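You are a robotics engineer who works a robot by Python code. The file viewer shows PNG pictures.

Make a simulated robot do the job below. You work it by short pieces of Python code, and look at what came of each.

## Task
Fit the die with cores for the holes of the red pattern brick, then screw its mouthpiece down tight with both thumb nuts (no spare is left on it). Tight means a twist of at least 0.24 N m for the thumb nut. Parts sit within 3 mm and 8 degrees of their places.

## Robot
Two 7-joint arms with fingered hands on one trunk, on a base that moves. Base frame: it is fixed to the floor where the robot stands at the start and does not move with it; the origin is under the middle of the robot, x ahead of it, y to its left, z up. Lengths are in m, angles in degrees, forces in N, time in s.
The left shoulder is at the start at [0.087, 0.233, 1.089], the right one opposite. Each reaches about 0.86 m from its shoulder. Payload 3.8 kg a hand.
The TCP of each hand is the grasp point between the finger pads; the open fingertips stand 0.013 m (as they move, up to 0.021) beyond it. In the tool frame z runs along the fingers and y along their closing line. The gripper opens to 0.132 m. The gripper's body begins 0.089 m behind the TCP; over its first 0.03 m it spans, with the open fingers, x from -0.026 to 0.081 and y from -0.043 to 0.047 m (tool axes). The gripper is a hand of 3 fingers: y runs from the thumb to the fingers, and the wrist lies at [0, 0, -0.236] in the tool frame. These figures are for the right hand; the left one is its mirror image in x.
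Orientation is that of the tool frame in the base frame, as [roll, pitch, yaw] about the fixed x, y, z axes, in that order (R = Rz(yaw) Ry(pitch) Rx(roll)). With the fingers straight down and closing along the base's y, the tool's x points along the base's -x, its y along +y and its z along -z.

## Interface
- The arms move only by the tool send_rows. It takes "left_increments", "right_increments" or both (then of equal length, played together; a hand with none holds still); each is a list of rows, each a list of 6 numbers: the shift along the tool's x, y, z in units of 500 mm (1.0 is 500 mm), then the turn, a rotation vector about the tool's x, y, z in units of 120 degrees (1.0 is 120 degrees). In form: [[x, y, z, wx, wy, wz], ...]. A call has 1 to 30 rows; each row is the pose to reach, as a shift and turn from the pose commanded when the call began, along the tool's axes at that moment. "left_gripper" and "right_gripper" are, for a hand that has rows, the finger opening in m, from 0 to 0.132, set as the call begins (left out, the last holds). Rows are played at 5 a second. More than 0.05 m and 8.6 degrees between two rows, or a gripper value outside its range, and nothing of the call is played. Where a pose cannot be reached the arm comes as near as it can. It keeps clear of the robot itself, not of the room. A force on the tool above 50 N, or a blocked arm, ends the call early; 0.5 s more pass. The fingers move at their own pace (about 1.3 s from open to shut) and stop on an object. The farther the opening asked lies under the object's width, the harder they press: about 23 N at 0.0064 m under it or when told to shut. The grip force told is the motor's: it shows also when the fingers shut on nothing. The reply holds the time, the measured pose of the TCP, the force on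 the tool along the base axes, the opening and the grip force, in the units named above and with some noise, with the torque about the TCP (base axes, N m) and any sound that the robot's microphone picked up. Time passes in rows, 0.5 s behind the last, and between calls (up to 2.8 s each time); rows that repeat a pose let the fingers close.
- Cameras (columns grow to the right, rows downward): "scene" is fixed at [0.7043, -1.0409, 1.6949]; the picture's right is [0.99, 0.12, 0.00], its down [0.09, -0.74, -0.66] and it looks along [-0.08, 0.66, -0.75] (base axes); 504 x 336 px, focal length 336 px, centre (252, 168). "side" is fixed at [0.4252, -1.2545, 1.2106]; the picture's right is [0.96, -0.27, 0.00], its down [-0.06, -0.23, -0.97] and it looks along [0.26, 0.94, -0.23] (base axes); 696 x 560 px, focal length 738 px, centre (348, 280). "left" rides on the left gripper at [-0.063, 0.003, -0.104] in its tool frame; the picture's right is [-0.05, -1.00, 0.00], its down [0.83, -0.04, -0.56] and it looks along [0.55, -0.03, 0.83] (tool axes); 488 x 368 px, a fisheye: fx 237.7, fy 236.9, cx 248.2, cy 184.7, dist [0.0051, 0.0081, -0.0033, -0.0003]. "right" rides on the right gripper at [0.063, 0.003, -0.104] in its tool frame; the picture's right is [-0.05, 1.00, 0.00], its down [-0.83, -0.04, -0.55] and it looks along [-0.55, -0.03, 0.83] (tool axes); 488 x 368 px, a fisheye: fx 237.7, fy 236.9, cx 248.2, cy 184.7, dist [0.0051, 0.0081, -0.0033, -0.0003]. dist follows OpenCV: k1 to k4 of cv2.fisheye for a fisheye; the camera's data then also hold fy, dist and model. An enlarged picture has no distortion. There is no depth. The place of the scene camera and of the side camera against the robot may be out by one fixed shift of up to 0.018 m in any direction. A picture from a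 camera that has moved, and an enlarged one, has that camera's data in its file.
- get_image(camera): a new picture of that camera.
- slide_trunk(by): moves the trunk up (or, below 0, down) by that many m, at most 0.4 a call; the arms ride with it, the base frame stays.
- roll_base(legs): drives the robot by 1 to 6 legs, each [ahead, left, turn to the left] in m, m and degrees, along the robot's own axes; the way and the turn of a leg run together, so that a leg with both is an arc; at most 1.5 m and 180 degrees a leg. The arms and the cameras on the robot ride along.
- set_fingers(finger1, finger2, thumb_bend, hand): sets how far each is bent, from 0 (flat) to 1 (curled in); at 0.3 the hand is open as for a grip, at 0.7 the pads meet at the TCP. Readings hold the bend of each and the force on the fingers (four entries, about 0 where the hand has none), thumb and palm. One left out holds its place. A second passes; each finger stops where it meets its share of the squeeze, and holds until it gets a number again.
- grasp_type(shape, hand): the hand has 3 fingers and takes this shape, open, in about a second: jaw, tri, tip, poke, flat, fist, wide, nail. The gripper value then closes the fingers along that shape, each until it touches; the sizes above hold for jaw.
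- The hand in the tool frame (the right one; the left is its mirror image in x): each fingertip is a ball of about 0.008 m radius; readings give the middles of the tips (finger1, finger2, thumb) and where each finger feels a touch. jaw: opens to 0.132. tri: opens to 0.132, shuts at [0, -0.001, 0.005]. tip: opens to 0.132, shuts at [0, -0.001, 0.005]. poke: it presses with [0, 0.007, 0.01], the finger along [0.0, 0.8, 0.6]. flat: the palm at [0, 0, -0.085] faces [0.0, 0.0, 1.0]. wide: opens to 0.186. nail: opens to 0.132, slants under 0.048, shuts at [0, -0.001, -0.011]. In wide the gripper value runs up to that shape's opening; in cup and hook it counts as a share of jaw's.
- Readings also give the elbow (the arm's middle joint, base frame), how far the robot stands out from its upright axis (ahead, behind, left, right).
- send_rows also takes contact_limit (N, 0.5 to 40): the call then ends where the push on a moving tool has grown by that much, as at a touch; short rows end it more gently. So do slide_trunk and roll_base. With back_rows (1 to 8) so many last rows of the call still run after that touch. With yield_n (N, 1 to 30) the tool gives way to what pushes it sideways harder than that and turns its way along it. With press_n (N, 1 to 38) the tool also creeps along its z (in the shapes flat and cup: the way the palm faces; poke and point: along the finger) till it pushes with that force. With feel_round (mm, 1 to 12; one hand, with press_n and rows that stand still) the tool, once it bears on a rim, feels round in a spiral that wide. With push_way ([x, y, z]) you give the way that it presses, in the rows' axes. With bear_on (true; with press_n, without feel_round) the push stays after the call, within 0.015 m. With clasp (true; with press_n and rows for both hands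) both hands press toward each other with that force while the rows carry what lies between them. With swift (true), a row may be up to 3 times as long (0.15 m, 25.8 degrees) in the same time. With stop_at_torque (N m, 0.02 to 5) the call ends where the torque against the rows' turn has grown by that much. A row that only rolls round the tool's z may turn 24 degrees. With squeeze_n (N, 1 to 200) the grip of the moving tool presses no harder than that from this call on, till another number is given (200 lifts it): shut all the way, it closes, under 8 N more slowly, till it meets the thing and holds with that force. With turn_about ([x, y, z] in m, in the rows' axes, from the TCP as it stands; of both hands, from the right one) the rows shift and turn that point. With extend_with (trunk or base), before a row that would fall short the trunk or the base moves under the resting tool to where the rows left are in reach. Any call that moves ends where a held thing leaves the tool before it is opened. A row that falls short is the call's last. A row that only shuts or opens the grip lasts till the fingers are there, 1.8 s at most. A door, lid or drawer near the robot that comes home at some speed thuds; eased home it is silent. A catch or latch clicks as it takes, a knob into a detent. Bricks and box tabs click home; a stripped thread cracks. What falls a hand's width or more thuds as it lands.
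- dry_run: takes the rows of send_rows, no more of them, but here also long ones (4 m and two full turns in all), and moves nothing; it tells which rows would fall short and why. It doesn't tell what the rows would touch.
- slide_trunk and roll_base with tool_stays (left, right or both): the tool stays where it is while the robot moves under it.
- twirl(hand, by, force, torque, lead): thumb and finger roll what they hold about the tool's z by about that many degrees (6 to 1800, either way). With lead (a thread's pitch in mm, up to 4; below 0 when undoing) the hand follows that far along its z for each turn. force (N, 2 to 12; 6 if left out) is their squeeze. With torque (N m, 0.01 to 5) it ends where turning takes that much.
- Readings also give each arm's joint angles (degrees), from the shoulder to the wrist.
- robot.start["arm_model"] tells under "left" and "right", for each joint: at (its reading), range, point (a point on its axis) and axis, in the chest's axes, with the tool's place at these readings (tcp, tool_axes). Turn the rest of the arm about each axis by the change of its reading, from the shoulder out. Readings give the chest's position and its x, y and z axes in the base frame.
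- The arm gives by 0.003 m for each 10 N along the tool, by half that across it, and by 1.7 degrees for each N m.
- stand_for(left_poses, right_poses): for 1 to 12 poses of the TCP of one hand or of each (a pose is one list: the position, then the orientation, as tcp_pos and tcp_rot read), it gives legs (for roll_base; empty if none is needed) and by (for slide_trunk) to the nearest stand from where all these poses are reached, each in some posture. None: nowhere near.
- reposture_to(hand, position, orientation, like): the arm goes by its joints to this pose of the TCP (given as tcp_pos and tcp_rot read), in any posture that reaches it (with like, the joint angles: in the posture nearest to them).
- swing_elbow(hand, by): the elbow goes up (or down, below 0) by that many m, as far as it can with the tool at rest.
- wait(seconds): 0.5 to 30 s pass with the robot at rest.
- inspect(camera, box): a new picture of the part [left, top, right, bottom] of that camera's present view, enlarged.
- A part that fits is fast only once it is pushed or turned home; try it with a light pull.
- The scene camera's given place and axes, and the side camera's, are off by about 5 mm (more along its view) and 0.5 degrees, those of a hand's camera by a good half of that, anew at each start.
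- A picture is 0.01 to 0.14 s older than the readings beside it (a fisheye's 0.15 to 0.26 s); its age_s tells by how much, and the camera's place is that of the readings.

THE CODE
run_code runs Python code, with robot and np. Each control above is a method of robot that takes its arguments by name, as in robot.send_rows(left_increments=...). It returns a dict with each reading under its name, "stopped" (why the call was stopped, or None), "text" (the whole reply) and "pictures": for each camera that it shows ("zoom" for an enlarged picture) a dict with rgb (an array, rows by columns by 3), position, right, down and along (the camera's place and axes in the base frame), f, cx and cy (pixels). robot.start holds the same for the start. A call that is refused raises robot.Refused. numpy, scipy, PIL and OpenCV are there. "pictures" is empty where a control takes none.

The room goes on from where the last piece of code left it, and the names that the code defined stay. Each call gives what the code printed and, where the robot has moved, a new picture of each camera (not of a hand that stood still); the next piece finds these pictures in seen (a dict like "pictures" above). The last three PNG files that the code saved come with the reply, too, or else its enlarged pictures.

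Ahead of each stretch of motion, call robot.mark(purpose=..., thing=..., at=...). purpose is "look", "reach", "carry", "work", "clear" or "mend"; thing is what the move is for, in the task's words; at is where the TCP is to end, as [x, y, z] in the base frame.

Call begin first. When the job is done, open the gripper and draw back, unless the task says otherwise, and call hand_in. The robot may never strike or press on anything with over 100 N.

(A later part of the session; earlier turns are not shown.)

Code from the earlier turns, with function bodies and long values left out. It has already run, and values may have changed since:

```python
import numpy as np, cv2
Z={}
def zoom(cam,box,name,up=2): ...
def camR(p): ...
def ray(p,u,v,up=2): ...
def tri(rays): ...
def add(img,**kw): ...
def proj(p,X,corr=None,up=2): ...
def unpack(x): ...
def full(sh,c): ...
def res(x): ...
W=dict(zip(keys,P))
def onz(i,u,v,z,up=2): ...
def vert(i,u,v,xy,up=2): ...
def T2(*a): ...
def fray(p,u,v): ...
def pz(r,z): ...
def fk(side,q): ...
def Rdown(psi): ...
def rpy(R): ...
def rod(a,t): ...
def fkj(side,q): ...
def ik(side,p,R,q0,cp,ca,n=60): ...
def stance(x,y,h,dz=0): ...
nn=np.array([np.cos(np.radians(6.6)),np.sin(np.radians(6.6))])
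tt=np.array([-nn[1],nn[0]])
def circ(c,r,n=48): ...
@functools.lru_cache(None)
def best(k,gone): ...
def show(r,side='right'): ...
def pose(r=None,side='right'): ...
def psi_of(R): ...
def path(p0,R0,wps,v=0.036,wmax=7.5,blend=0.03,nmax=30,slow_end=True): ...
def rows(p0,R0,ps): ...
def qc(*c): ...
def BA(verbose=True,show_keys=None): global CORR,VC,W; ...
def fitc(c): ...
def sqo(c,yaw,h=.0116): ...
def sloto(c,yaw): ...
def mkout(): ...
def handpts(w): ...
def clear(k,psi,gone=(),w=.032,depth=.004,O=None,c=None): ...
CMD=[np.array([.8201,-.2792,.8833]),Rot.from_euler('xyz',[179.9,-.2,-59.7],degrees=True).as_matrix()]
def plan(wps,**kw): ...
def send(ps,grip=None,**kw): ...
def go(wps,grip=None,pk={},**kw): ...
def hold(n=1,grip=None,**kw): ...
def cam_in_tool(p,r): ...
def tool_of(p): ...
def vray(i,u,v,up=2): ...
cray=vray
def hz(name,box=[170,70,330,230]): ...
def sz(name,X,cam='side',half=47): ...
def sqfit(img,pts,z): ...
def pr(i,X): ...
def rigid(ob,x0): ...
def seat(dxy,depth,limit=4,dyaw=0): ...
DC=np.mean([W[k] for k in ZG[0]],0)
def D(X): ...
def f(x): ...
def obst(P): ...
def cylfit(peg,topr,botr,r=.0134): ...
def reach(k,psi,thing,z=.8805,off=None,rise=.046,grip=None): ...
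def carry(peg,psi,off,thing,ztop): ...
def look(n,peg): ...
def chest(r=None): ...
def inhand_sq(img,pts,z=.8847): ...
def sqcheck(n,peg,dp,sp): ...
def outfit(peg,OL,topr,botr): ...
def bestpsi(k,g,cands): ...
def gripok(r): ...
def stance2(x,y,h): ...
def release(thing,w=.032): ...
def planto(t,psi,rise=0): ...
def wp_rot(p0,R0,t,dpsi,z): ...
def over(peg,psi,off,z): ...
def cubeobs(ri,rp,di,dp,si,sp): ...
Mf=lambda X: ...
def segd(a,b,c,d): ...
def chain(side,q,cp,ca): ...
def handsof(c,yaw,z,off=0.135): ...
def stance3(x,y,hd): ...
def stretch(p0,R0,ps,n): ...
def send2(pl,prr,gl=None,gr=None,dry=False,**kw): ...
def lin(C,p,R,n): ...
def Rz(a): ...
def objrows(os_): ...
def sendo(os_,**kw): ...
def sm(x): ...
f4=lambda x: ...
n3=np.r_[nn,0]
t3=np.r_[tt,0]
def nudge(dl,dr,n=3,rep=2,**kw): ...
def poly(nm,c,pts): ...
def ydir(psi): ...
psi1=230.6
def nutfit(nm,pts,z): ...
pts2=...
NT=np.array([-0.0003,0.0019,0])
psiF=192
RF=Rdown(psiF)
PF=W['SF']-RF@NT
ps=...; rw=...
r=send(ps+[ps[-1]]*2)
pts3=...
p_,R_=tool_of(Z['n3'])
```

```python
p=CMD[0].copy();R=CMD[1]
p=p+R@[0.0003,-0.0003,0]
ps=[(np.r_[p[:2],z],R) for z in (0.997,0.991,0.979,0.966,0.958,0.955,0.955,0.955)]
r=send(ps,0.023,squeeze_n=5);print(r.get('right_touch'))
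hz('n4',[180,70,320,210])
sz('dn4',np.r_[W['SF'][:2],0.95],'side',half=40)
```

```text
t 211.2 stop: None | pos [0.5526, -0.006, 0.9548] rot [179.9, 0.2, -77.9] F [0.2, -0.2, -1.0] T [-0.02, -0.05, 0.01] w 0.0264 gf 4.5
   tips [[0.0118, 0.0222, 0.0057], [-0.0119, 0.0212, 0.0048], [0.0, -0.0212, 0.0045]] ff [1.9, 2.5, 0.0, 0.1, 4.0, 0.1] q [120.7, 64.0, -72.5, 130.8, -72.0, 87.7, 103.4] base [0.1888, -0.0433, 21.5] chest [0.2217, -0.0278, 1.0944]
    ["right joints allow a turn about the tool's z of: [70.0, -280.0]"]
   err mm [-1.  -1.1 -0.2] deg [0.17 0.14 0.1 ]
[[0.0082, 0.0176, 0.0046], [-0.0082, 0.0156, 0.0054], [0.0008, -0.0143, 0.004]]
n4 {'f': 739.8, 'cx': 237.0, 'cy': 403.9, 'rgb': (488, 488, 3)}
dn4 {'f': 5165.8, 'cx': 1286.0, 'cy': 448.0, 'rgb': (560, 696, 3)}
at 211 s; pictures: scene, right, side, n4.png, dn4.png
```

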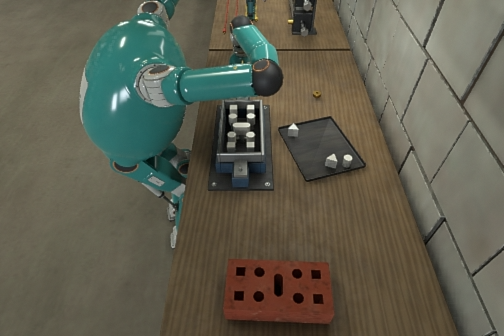

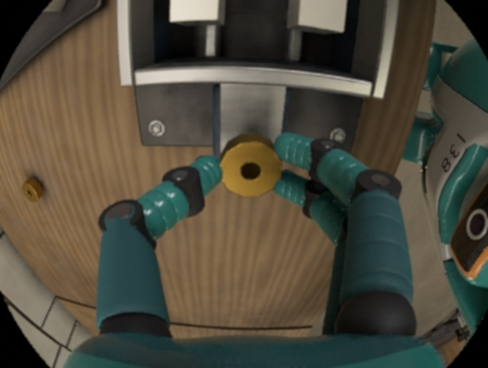

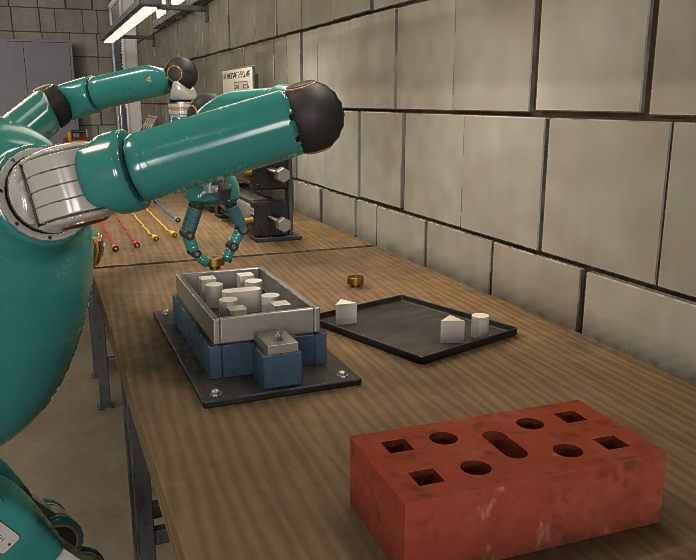

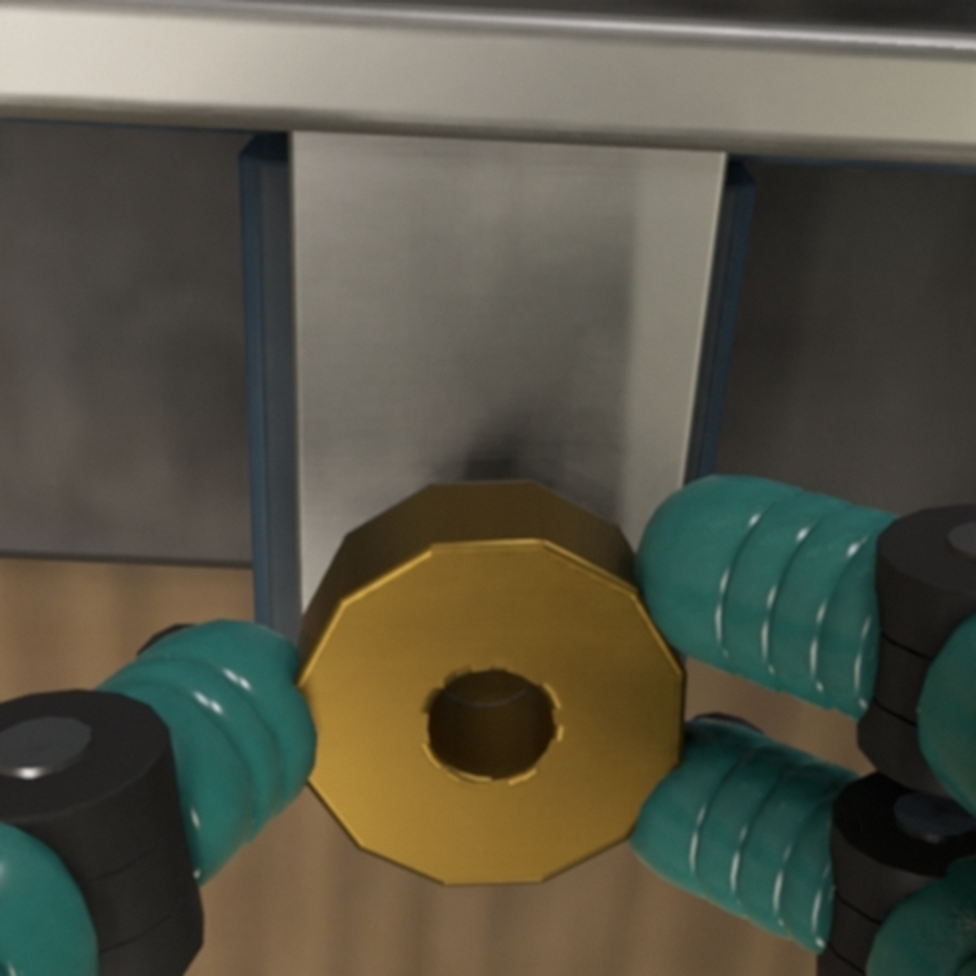

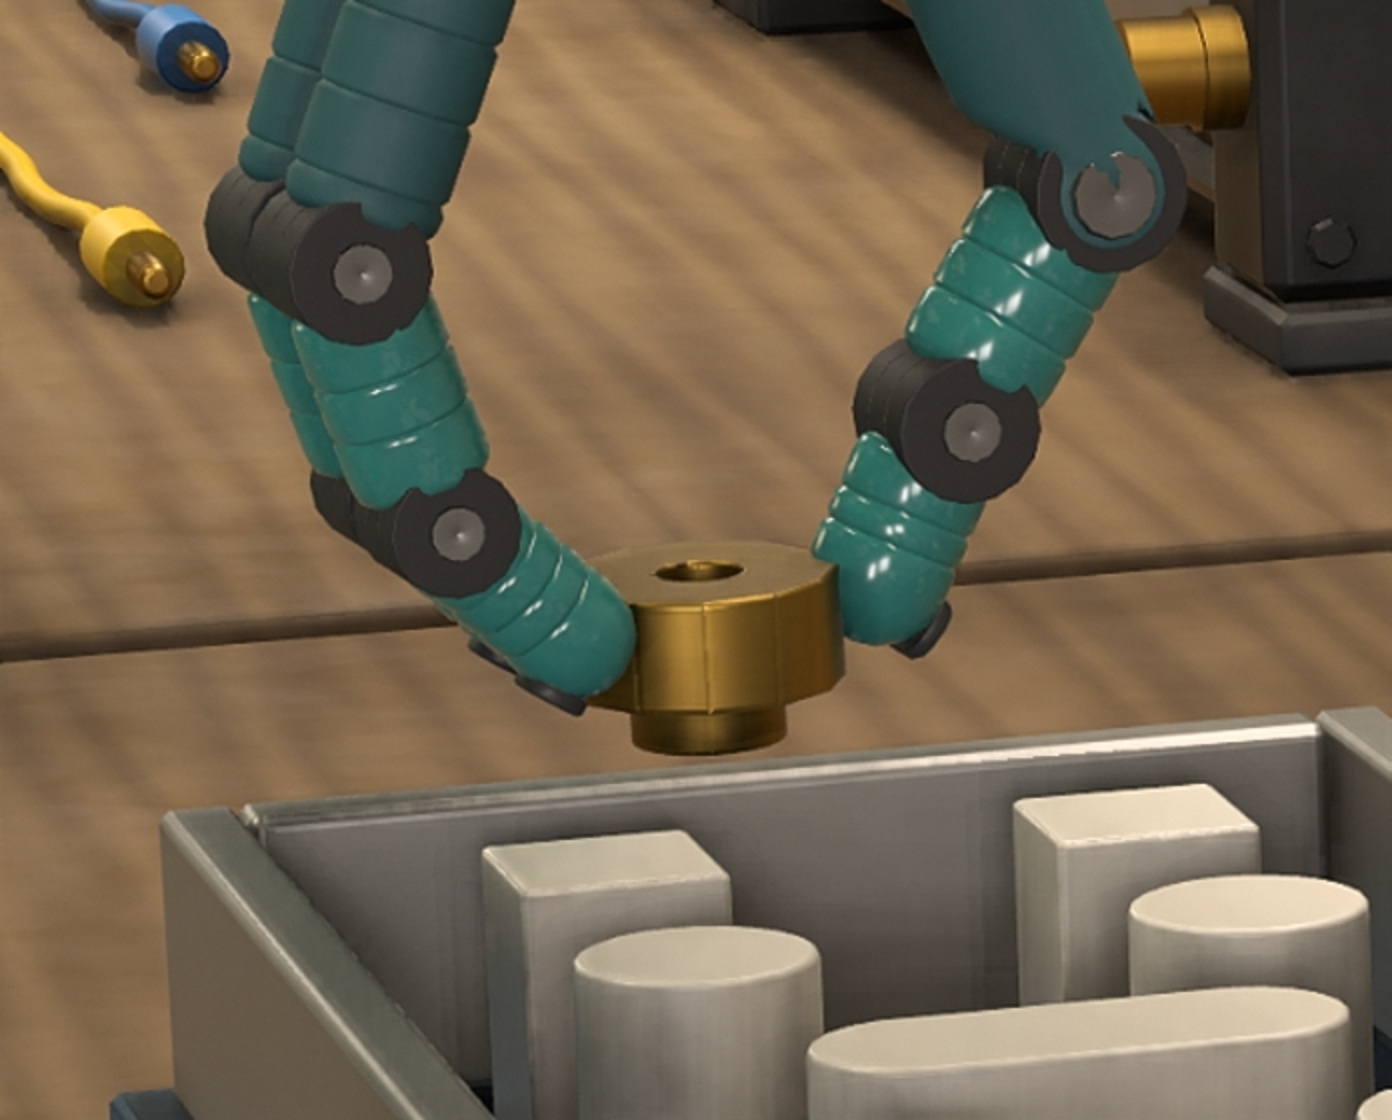

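```python
zl=0.9104
a3=[onz('n3',332,39,zl),onz('n3',676,57,zl)];s3=onz('n3',482,436,0.9236)
a4=[onz('n4',292,131,zl),onz('n4',726,153,zl)]
print(f4(a4[0]-a3[0]),f4(a4[1]-a3[1]),np.linalg.norm(a3[0]-a3[1]),np.linalg.norm(a4[0]-a4[1]))
s4=s3+(a4[0]+a4[1]-a3[0]-a3[1])/2
p_,R_=tool_of(Z['n4']);print(p_,'stud in tool',f4(R_.T@(s4-p_)))
print(nutfit('n4',[(430,546),(543,541),(635,590),(685,674),(683,763),(631,837),(543,881),(445,884),(359,847),(304,777),(296,689),(340,603)],p_[2]-0.005))
for z in (0.93,0.95):print(pr('dn4',np.r_[W['SF'][:2],z]))
print('hole',onz('dn4',699,571,0.95), vert)
```

```text
[0.1 2.5 0. ] [-0.1  2.4  0. ] 0.0399968309018224 0.04019035001301322
[ 0.5522 -0.0056  0.9556] stud in tool [-2.1  0.5 32. ]
(array([ 0.551 , -0.0065,  0.9506]), np.float64(0.016940486700650872), np.float64(11.370211184521608), array([0.0007, 0.0013, 0.005 ]))
[707.9184 723.6973]
[701.2645 564.8945]
hole [ 0.5506 -0.0084  0.95  ] <function vert at 0x7f166ff6e7a0>
at 211 s; pictures: none, as the robot has not moved
```

```python
zw=0.9344
w3=D(onz('n3',504,48,zw))[0];w4=D(onz('n4',509,142,zw))[0];print(f4(w3),f4(w4))
l3=(D(a3[0])+D(a3[1]))[0]/2;l4=(D(a4[0])+D(a4[1]))[0]/2;print(f4(l3),f4(l4),f4(D(s3)))
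s4=s3+t3*(w4[1]-w3[1])+n3*(l4[0]-l3[0]);print('stud in tool',f4(R_.T@(s4-p_)))
```

```text
[  0.1 139.6 934.4] [  0.6 140.8 934.4]
[ -0.8 142.3 910.4] [ -0.4 144.8 910.4] [[ -0.1 184.1 923.6]]
stud in tool [-0.8  0.6 32. ]
at 211 s; pictures: none, as the robot has not moved
```

```python
p=CMD[0]+CMD[1]@[-0.0012,0,0];R=CMD[1]
ps=[(np.r_[p[:2],z],R) for z in (0.9545,0.953,0.951,0.949,0.947,0.945,0.943,0.941)]
r=send(ps,contact_limit=2.5);print(r.get('right_touch'))
hz('n5',[180,70,320,210])
sz('dn5',np.r_[W['SF'][:2],0.95],'side',half=40)
```

```text
t 213.2 stop: stopped in row 7 (right hand): the force on the tool changed by as much as was asked; the commanded pose now lies on the row's line, as far along as the tool got | pos [0.5535, -0.0053, 0.9466] rot [179.9, 0.1, -77.9] F [-0.1, 0.8, 0.2] T [0.01, 0.04, -0.01] w 0.0264 gf 4.8
   tips [[0.0118, 0.0222, 0.0057], [-0.0119, 0.0212, 0.0048], [0.0, -0.0212, 0.0045]] ff [2.5, 2.7, 0.0, 0.0, 4.1, 0.0] q [119.7, 63.5, -73.1, 130.9, -73.5, 87.2, 103.7] base [0.1888, -0.0433, 21.5] chest [0.2216, -0.0278, 1.0944]
    ["right joints allow a turn about the tool's z of: [70.0, -280.0]", "stopped in row 7 (right hand): the force on the tool changed by as much as was asked; the commanded pose now lies on the row's line, as far along as the tool got"]
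[[0.0079, 0.0176, 0.0059], [-0.0081, 0.0165, 0.0053], [0.0012, -0.0141, 0.0037]]
n5 {'f': 739.8, 'cx': 237.0, 'cy': 403.9, 'rgb': (488, 488, 3)}
dn5 {'f': 5165.8, 'cx': 1286.0, 'cy': 448.0, 'rgb': (560, 696, 3)}
at 213 s; pictures: scene, right, side, n5.png, dn5.png
```

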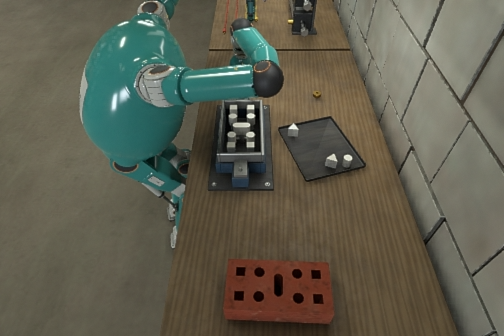

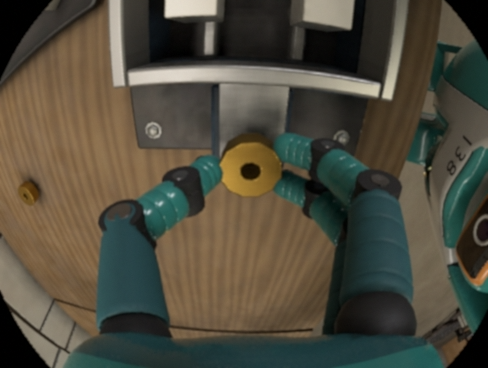

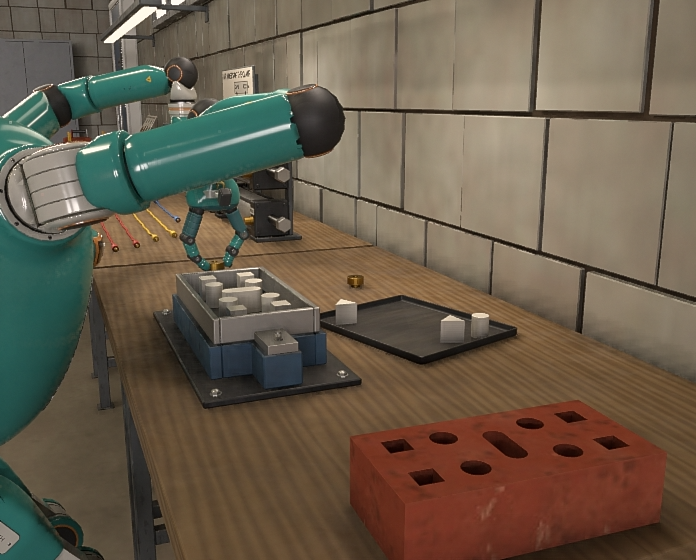

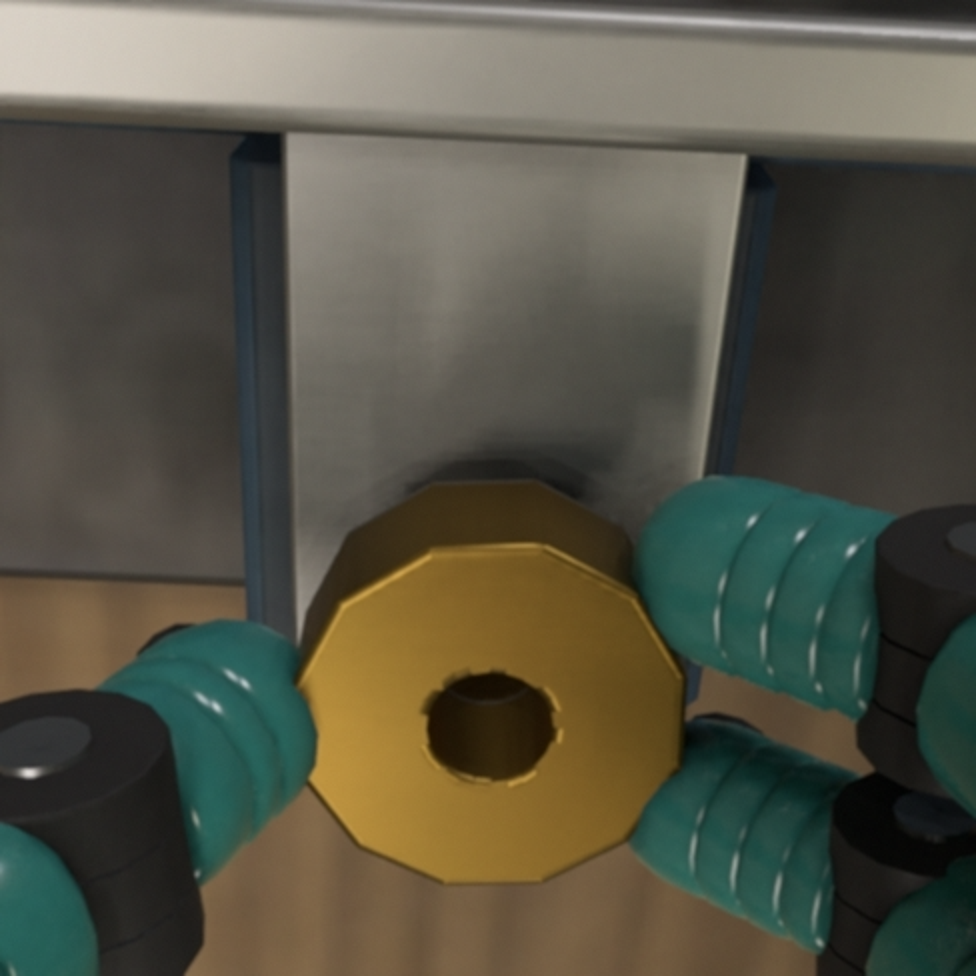

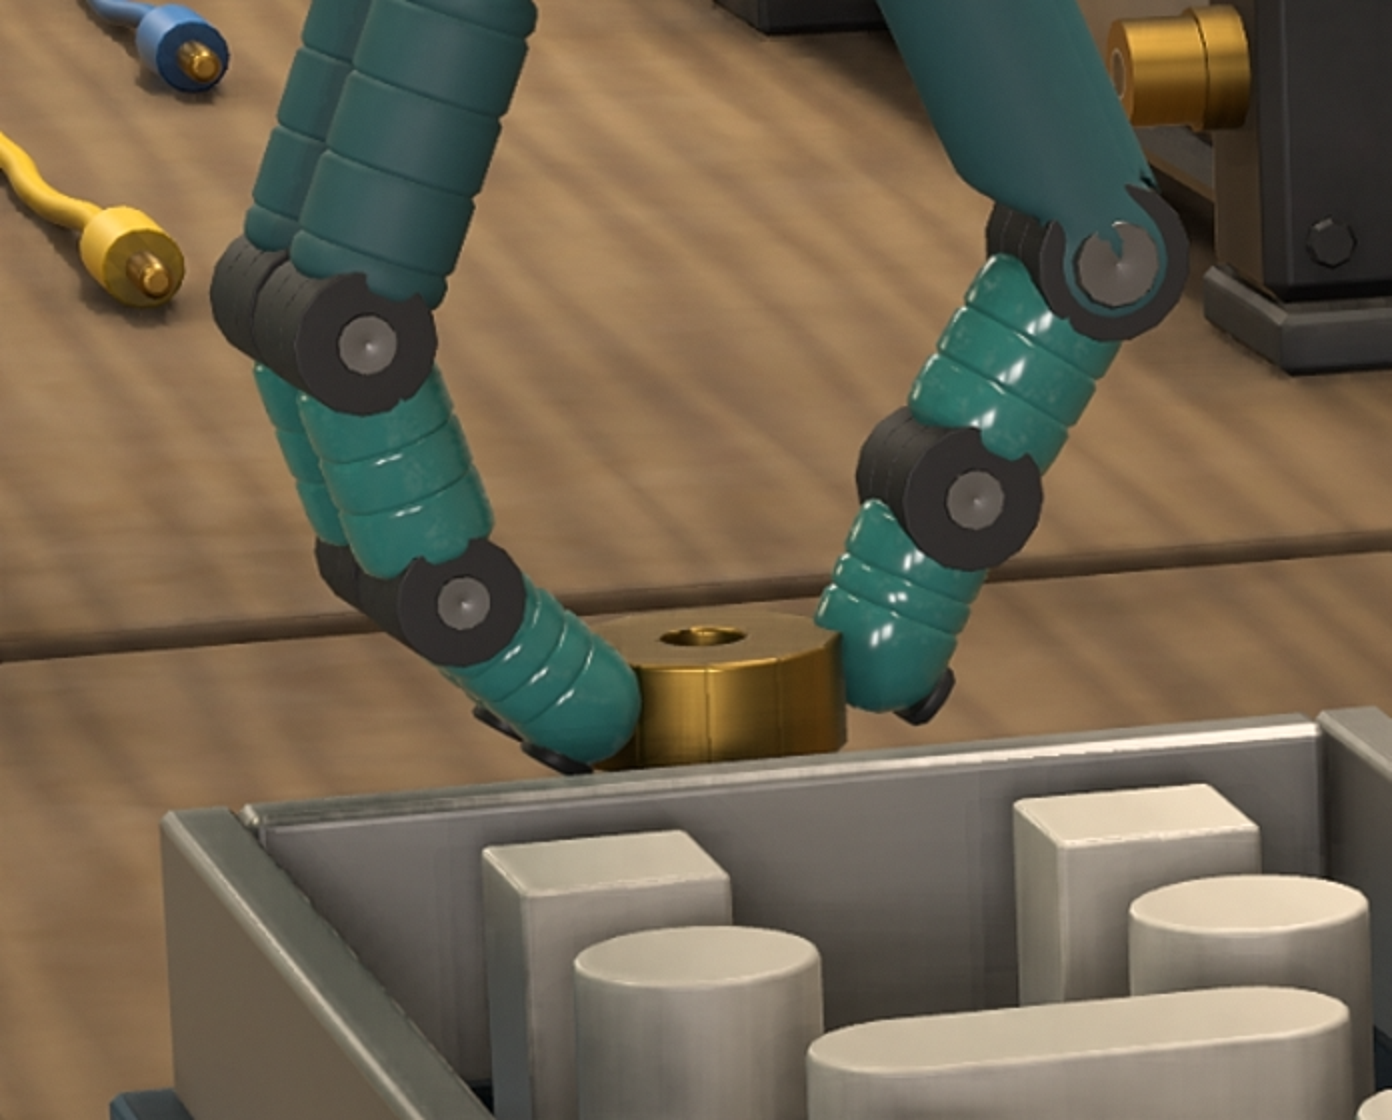

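```python
robot.mark(purpose='work',thing='thumb nut',at=[0.5535,-0.0053,0.937])
r=robot.twirl(hand='right',by=360,force=6,torque=0.1,lead=1.5);show(r);print(r['text'])
CMD[:]=list(pose(r))
hz('n6',[180,70,320,210])
sz('dn6',np.r_[W['SF'][:2],0.95],'side',half=40)
```

```text
t 239.3 stop: None | pos [0.5504, -0.0039, 0.9454] rot [179.9, -0.2, -78.0] F [0.3, -0.1, 0.0] T [0.0, 0.02, 0.0] w 0.035 gf 0.1
   tips [[0.0121, 0.0256, 0.0047], [-0.0124, 0.0257, 0.0045], [0.0004, -0.0271, 0.004]] ff [0.1, 0.0, 0.1, 0.1, 0.0, 0.0] q [106.3, 57.9, -56.5, 130.6, -77.0, 99.8, 107.6] base [0.1888, -0.0433, 21.5] chest [0.2225, -0.0287, 1.0932]
    ['fingers rolled: 360.0', 'strokes: 3']
clock: 239.3
left_tcp_pos: [0.5361, 0.4008, 1.033]
left_tcp_rot: [180.0, 0.2, -174.2]
left_wrist_force: [0.3, 0.3, 0.4]
left_mean force: [0.04, -0.05, 0.14]
left_ft_torque: [-0.04, -0.01, 0.0]
left_width: 0.023
left_grasp_force: 0.1
left_shape: jaw
left_bend: [0.63, 0.63, 0.63]
left_finger forces: [0.1, 0.1, 0.1, 0.0, 0.0, 0.0]
left_fingertips: [[-0.012, 0.02, 0.0064], [0.0121, 0.0196, 0.0057], [-0.0002, -0.021, 0.0037]]
left_joint angles: [120.0, 83.4, -71.7, 101.5, -70.9, 101.5, -58.0]
left_elbow: [0.2625, 0.5025, 1.1977]
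right_tcp_pos: [0.5504, -0.0039, 0.9454]
right_tcp_rot: [179.9, -0.2, -78.0]
right_wrist_force: [0.3, -0.1, 0.0]
right_mean force: [0.22, -0.11, 0.07]
right_ft_torque: [0.0, 0.02, 0.0]
right_width: 0.035
right_grasp_force: 0.1
right_shape: tip
right_bend: [0.59, 0.59, 0.59]
right_finger forces: [0.1, 0.0, 0.1, 0.1, 0.0, 0.0]
right_fingertips: [[0.0121, 0.0256, 0.0047], [-0.0124, 0.0257, 0.0045], [0.0004, -0.0271, 0.004]]
right_joint angles: [106.3, 57.9, -56.5, 130.6, -77.0, 99.8, 107.6]
right_elbow: [0.6713, -0.2711, 1.125]
trunk travel left (down, up): [-0.395, 0.087]
robot x, y, heading: [0.1888, -0.0433, 21.5]
stands out: [0.574, 0.28, 0.55, 0.459]
chest position: [0.2225, -0.0287, 1.0932]
chest axes: [[0.8445, 0.3342, -0.4184], [-0.368, 0.9298, 0.0], [0.3891, 0.154, 0.9083]]
fingers rolled: 360.0
strokes: 3
n6 {'f': 739.8, 'cx': 237.0, 'cy': 403.9, 'rgb': (488, 488, 3)}
dn6 {'f': 5165.8, 'cx': 1286.0, 'cy': 448.0, 'rgb': (560, 696, 3)}
at 239 s; pictures: scene, right, side, n6.png, dn6.png
```

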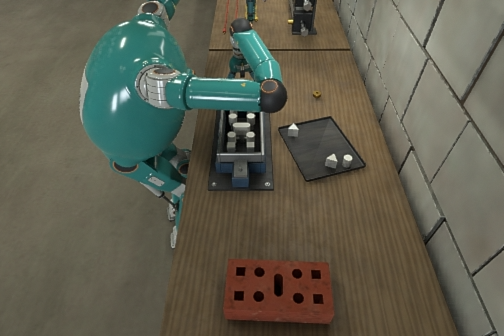

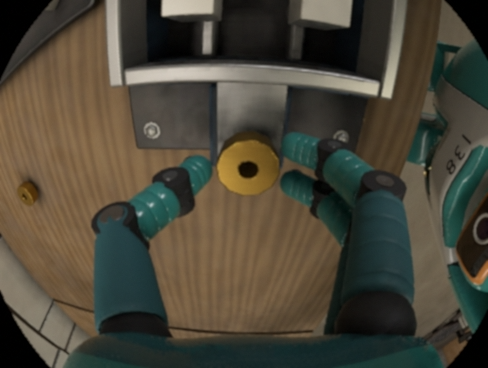

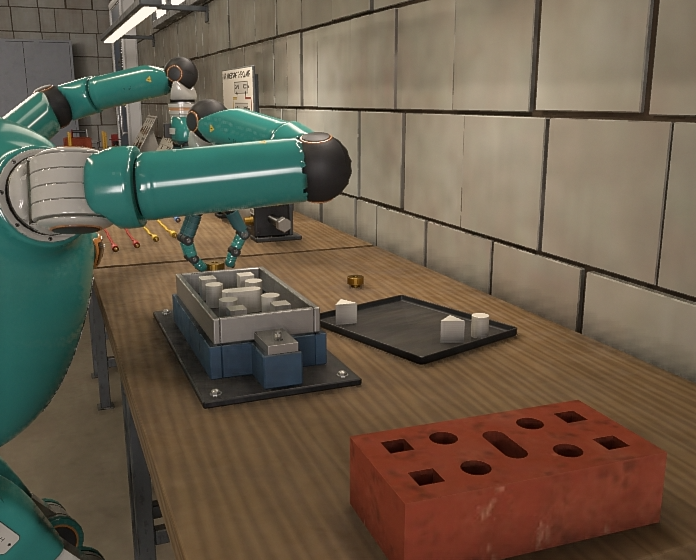

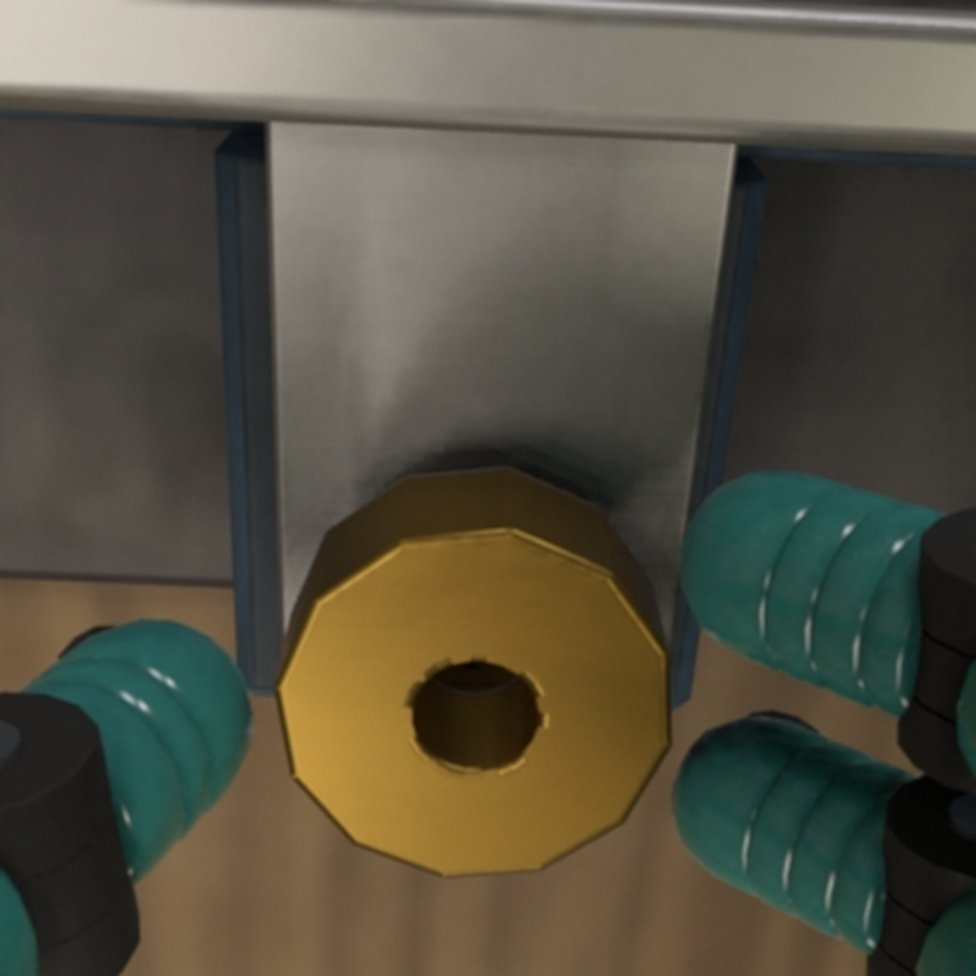

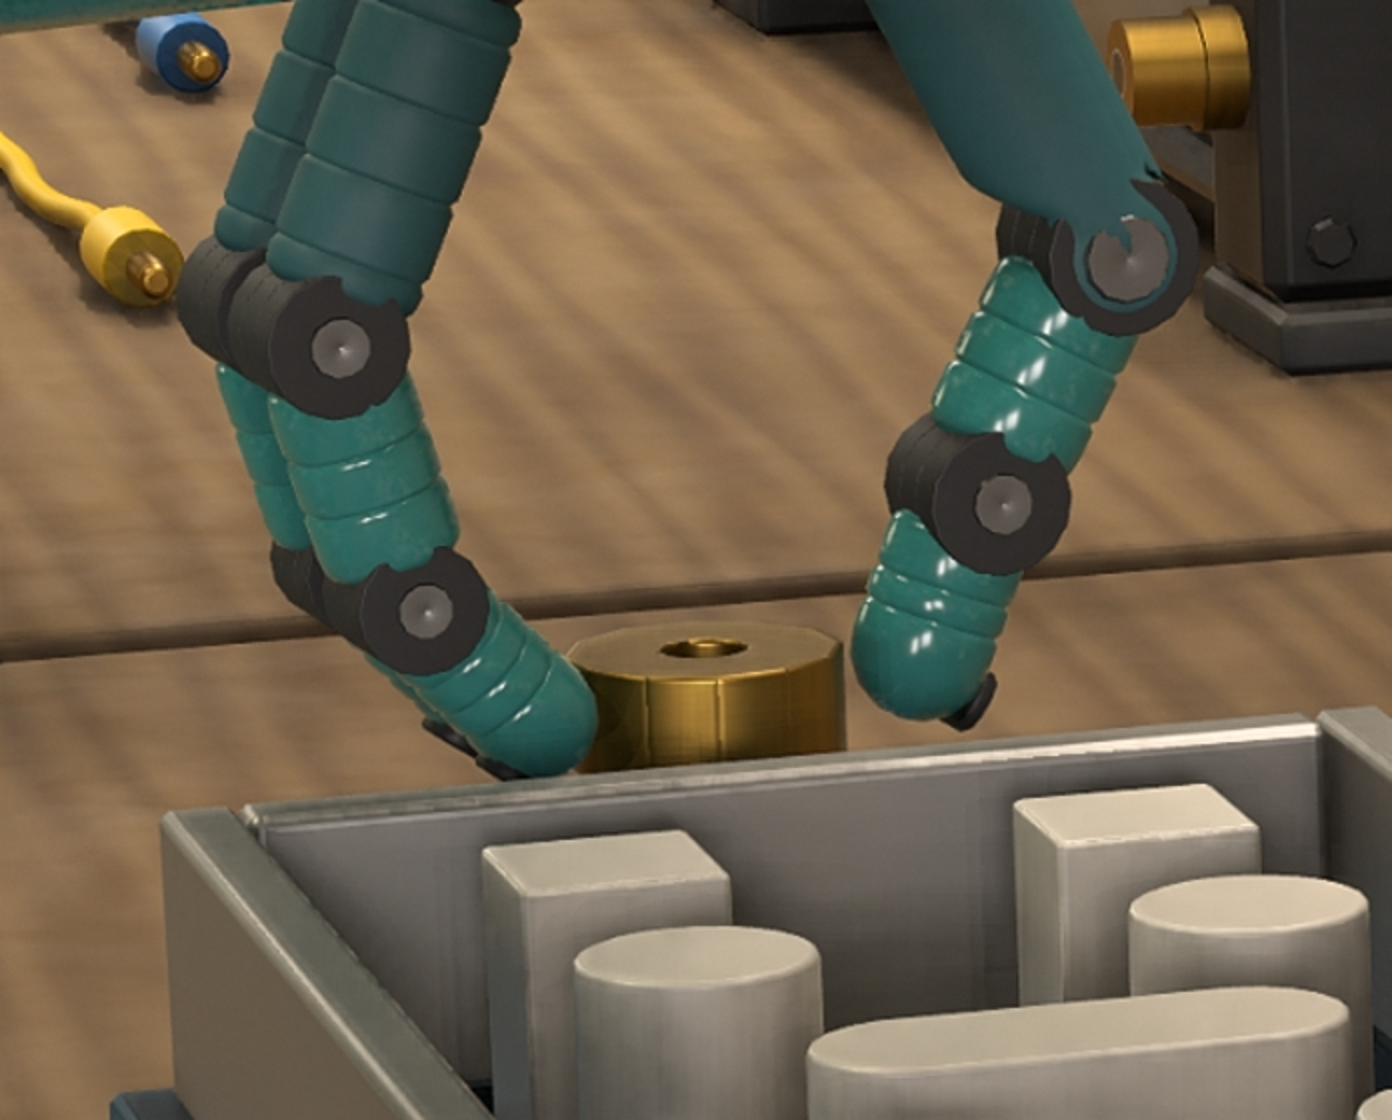

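```python
r=robot.twirl(hand='right',by=1440,force=6,torque=0.1,lead=1.5);show(r)
CMD[:]=list(pose(r))
hz('n7',[180,70,320,210])
sz('dn7',np.r_[W['SF'][:2],0.95],'side',half=40)
```

```text
t 307.2 stop: None | pos [0.5522, -0.006, 0.9395] rot [179.3, 0.1, -128.8] F [0.2, -0.6, -0.2] T [0.0, 0.02, 0.02] w 0.0303 gf 0.1
   tips [[0.0122, 0.023, 0.0042], [-0.0118, 0.0252, 0.0067], [0.0004, -0.0244, 0.0049]] ff [0.0, 0.0, 0.1, 0.0, 0.0, 0.0] q [100.8, 55.9, -51.0, 131.2, -79.2, 103.6, 158.9] base [0.1888, -0.0433, 21.5] chest [0.2225, -0.0287, 1.0932]
    ['fingers rolled: 1130.0', 'strokes: 7']
n7 {'f': 739.8, 'cx': 237.0, 'cy': 403.9, 'rgb': (488, 488, 3)}
dn7 {'f': 5165.8, 'cx': 1286.0, 'cy': 448.0, 'rgb': (560, 696, 3)}
at 307 s; pictures: scene, right, side, n7.png, dn7.png
```

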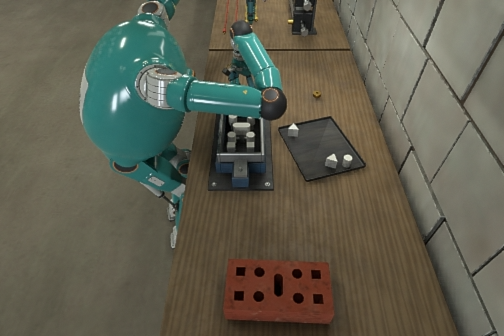

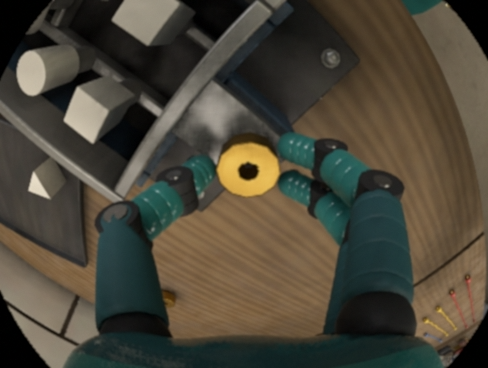

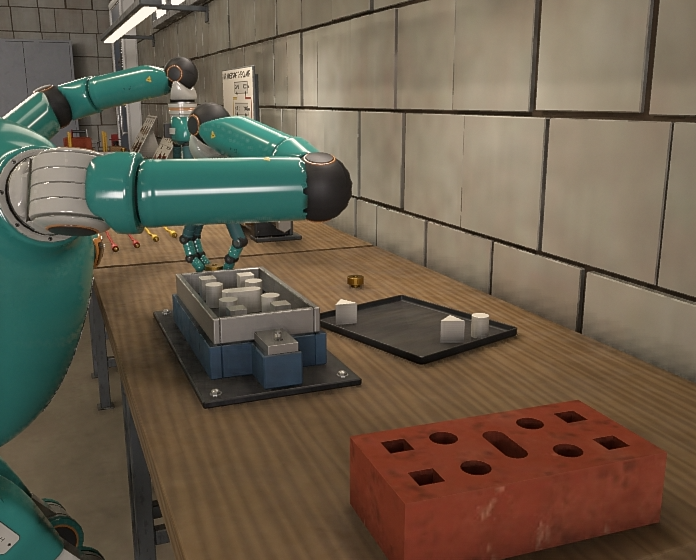

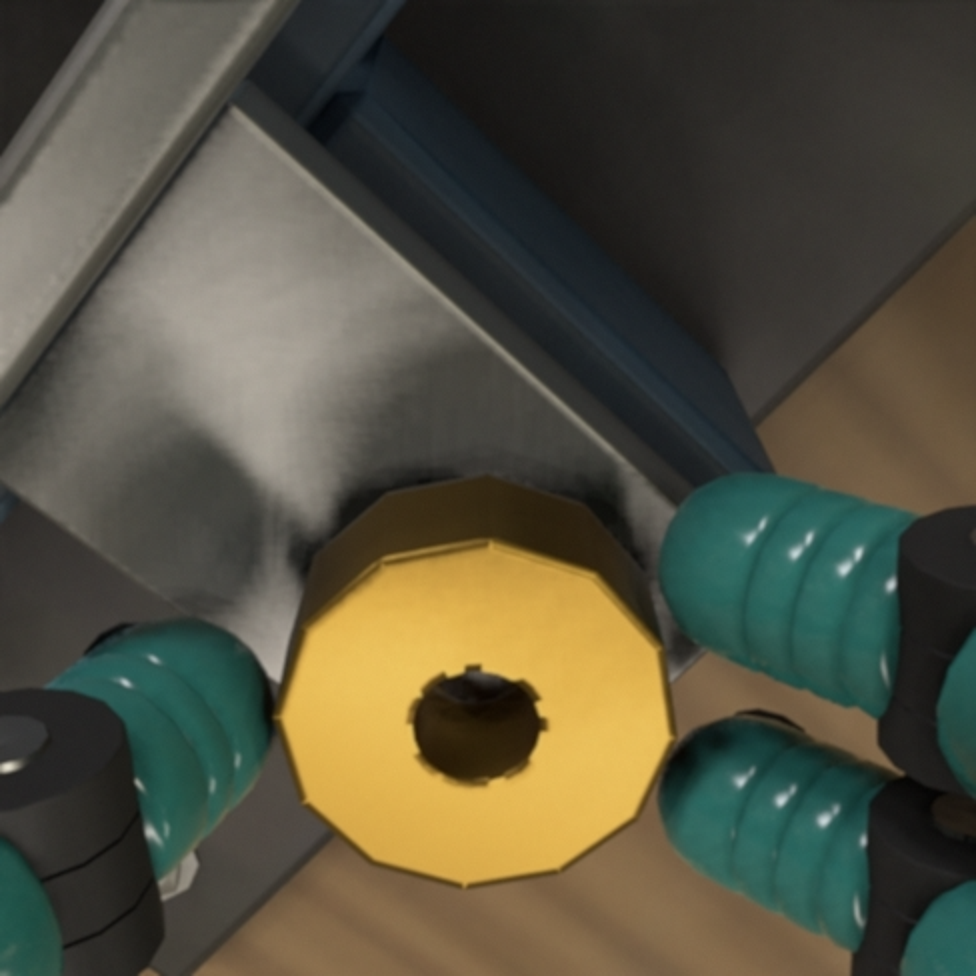

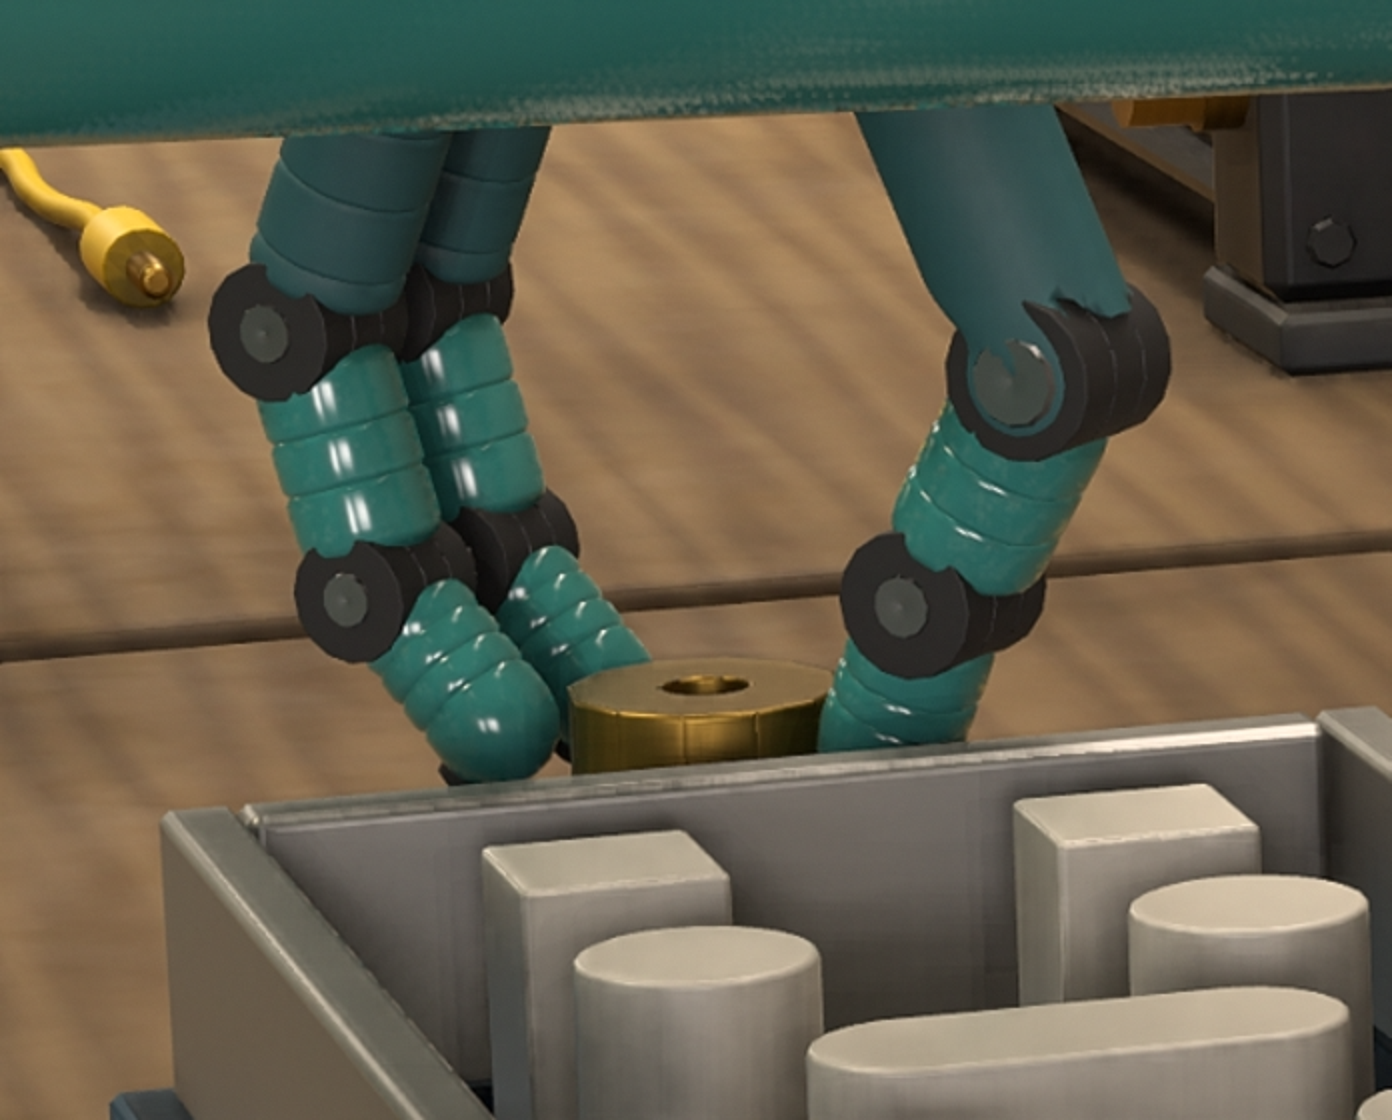

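```python
for t_ in (0.131,0.139):print(t_,pr('dn7',np.r_[np.array(DC[:2])+t_*tt+(-0.005)*nn,0.9344]))
r=robot.twirl(hand='right',by=1000,force=6,torque=0.1,lead=0.75);show(r)
CMD[:]=list(pose(r))
hz('n8',[180,70,320,210])
sz('dn8',np.r_[W['SF'][:2],0.95],'side',half=40)
```

```text
0.131 [759.8657 784.5541]
0.139 [744.7909 770.5538]
t 349.4 stop: the twist at the wrist rose to the torque asked for | pos [0.5509, -0.0045, 0.9378] rot [-179.3, -1.2, 85.6] F [0.1, 0.4, 0.7] T [-0.01, -0.01, 0.02] w 0.0317 gf 0.0
   tips [[0.0122, 0.023, 0.0042], [-0.0119, 0.0241, 0.0059], [-0.0005, -0.026, 0.0044]] ff [0.0, 0.0, 0.0, 0.0, 0.5, 0.0] q [91.3, 48.3, -39.2, 131.2, -82.9, 114.7, -53.7] base [0.1888, -0.0433, 21.5] chest [0.2224, -0.0287, 1.0932]
    ['fingers rolled: 385.0', 'strokes: 5', 'stopped: the twist at the wrist rose to the torque asked for']
n8 {'f': 739.8, 'cx': 237.0, 'cy': 403.9, 'rgb': (488, 488, 3)}
dn8 {'f': 5165.8, 'cx': 1286.0, 'cy': 448.0, 'rgb': (560, 696, 3)}
at 349 s; pictures: scene, right, side, n8.png, dn8.png
```

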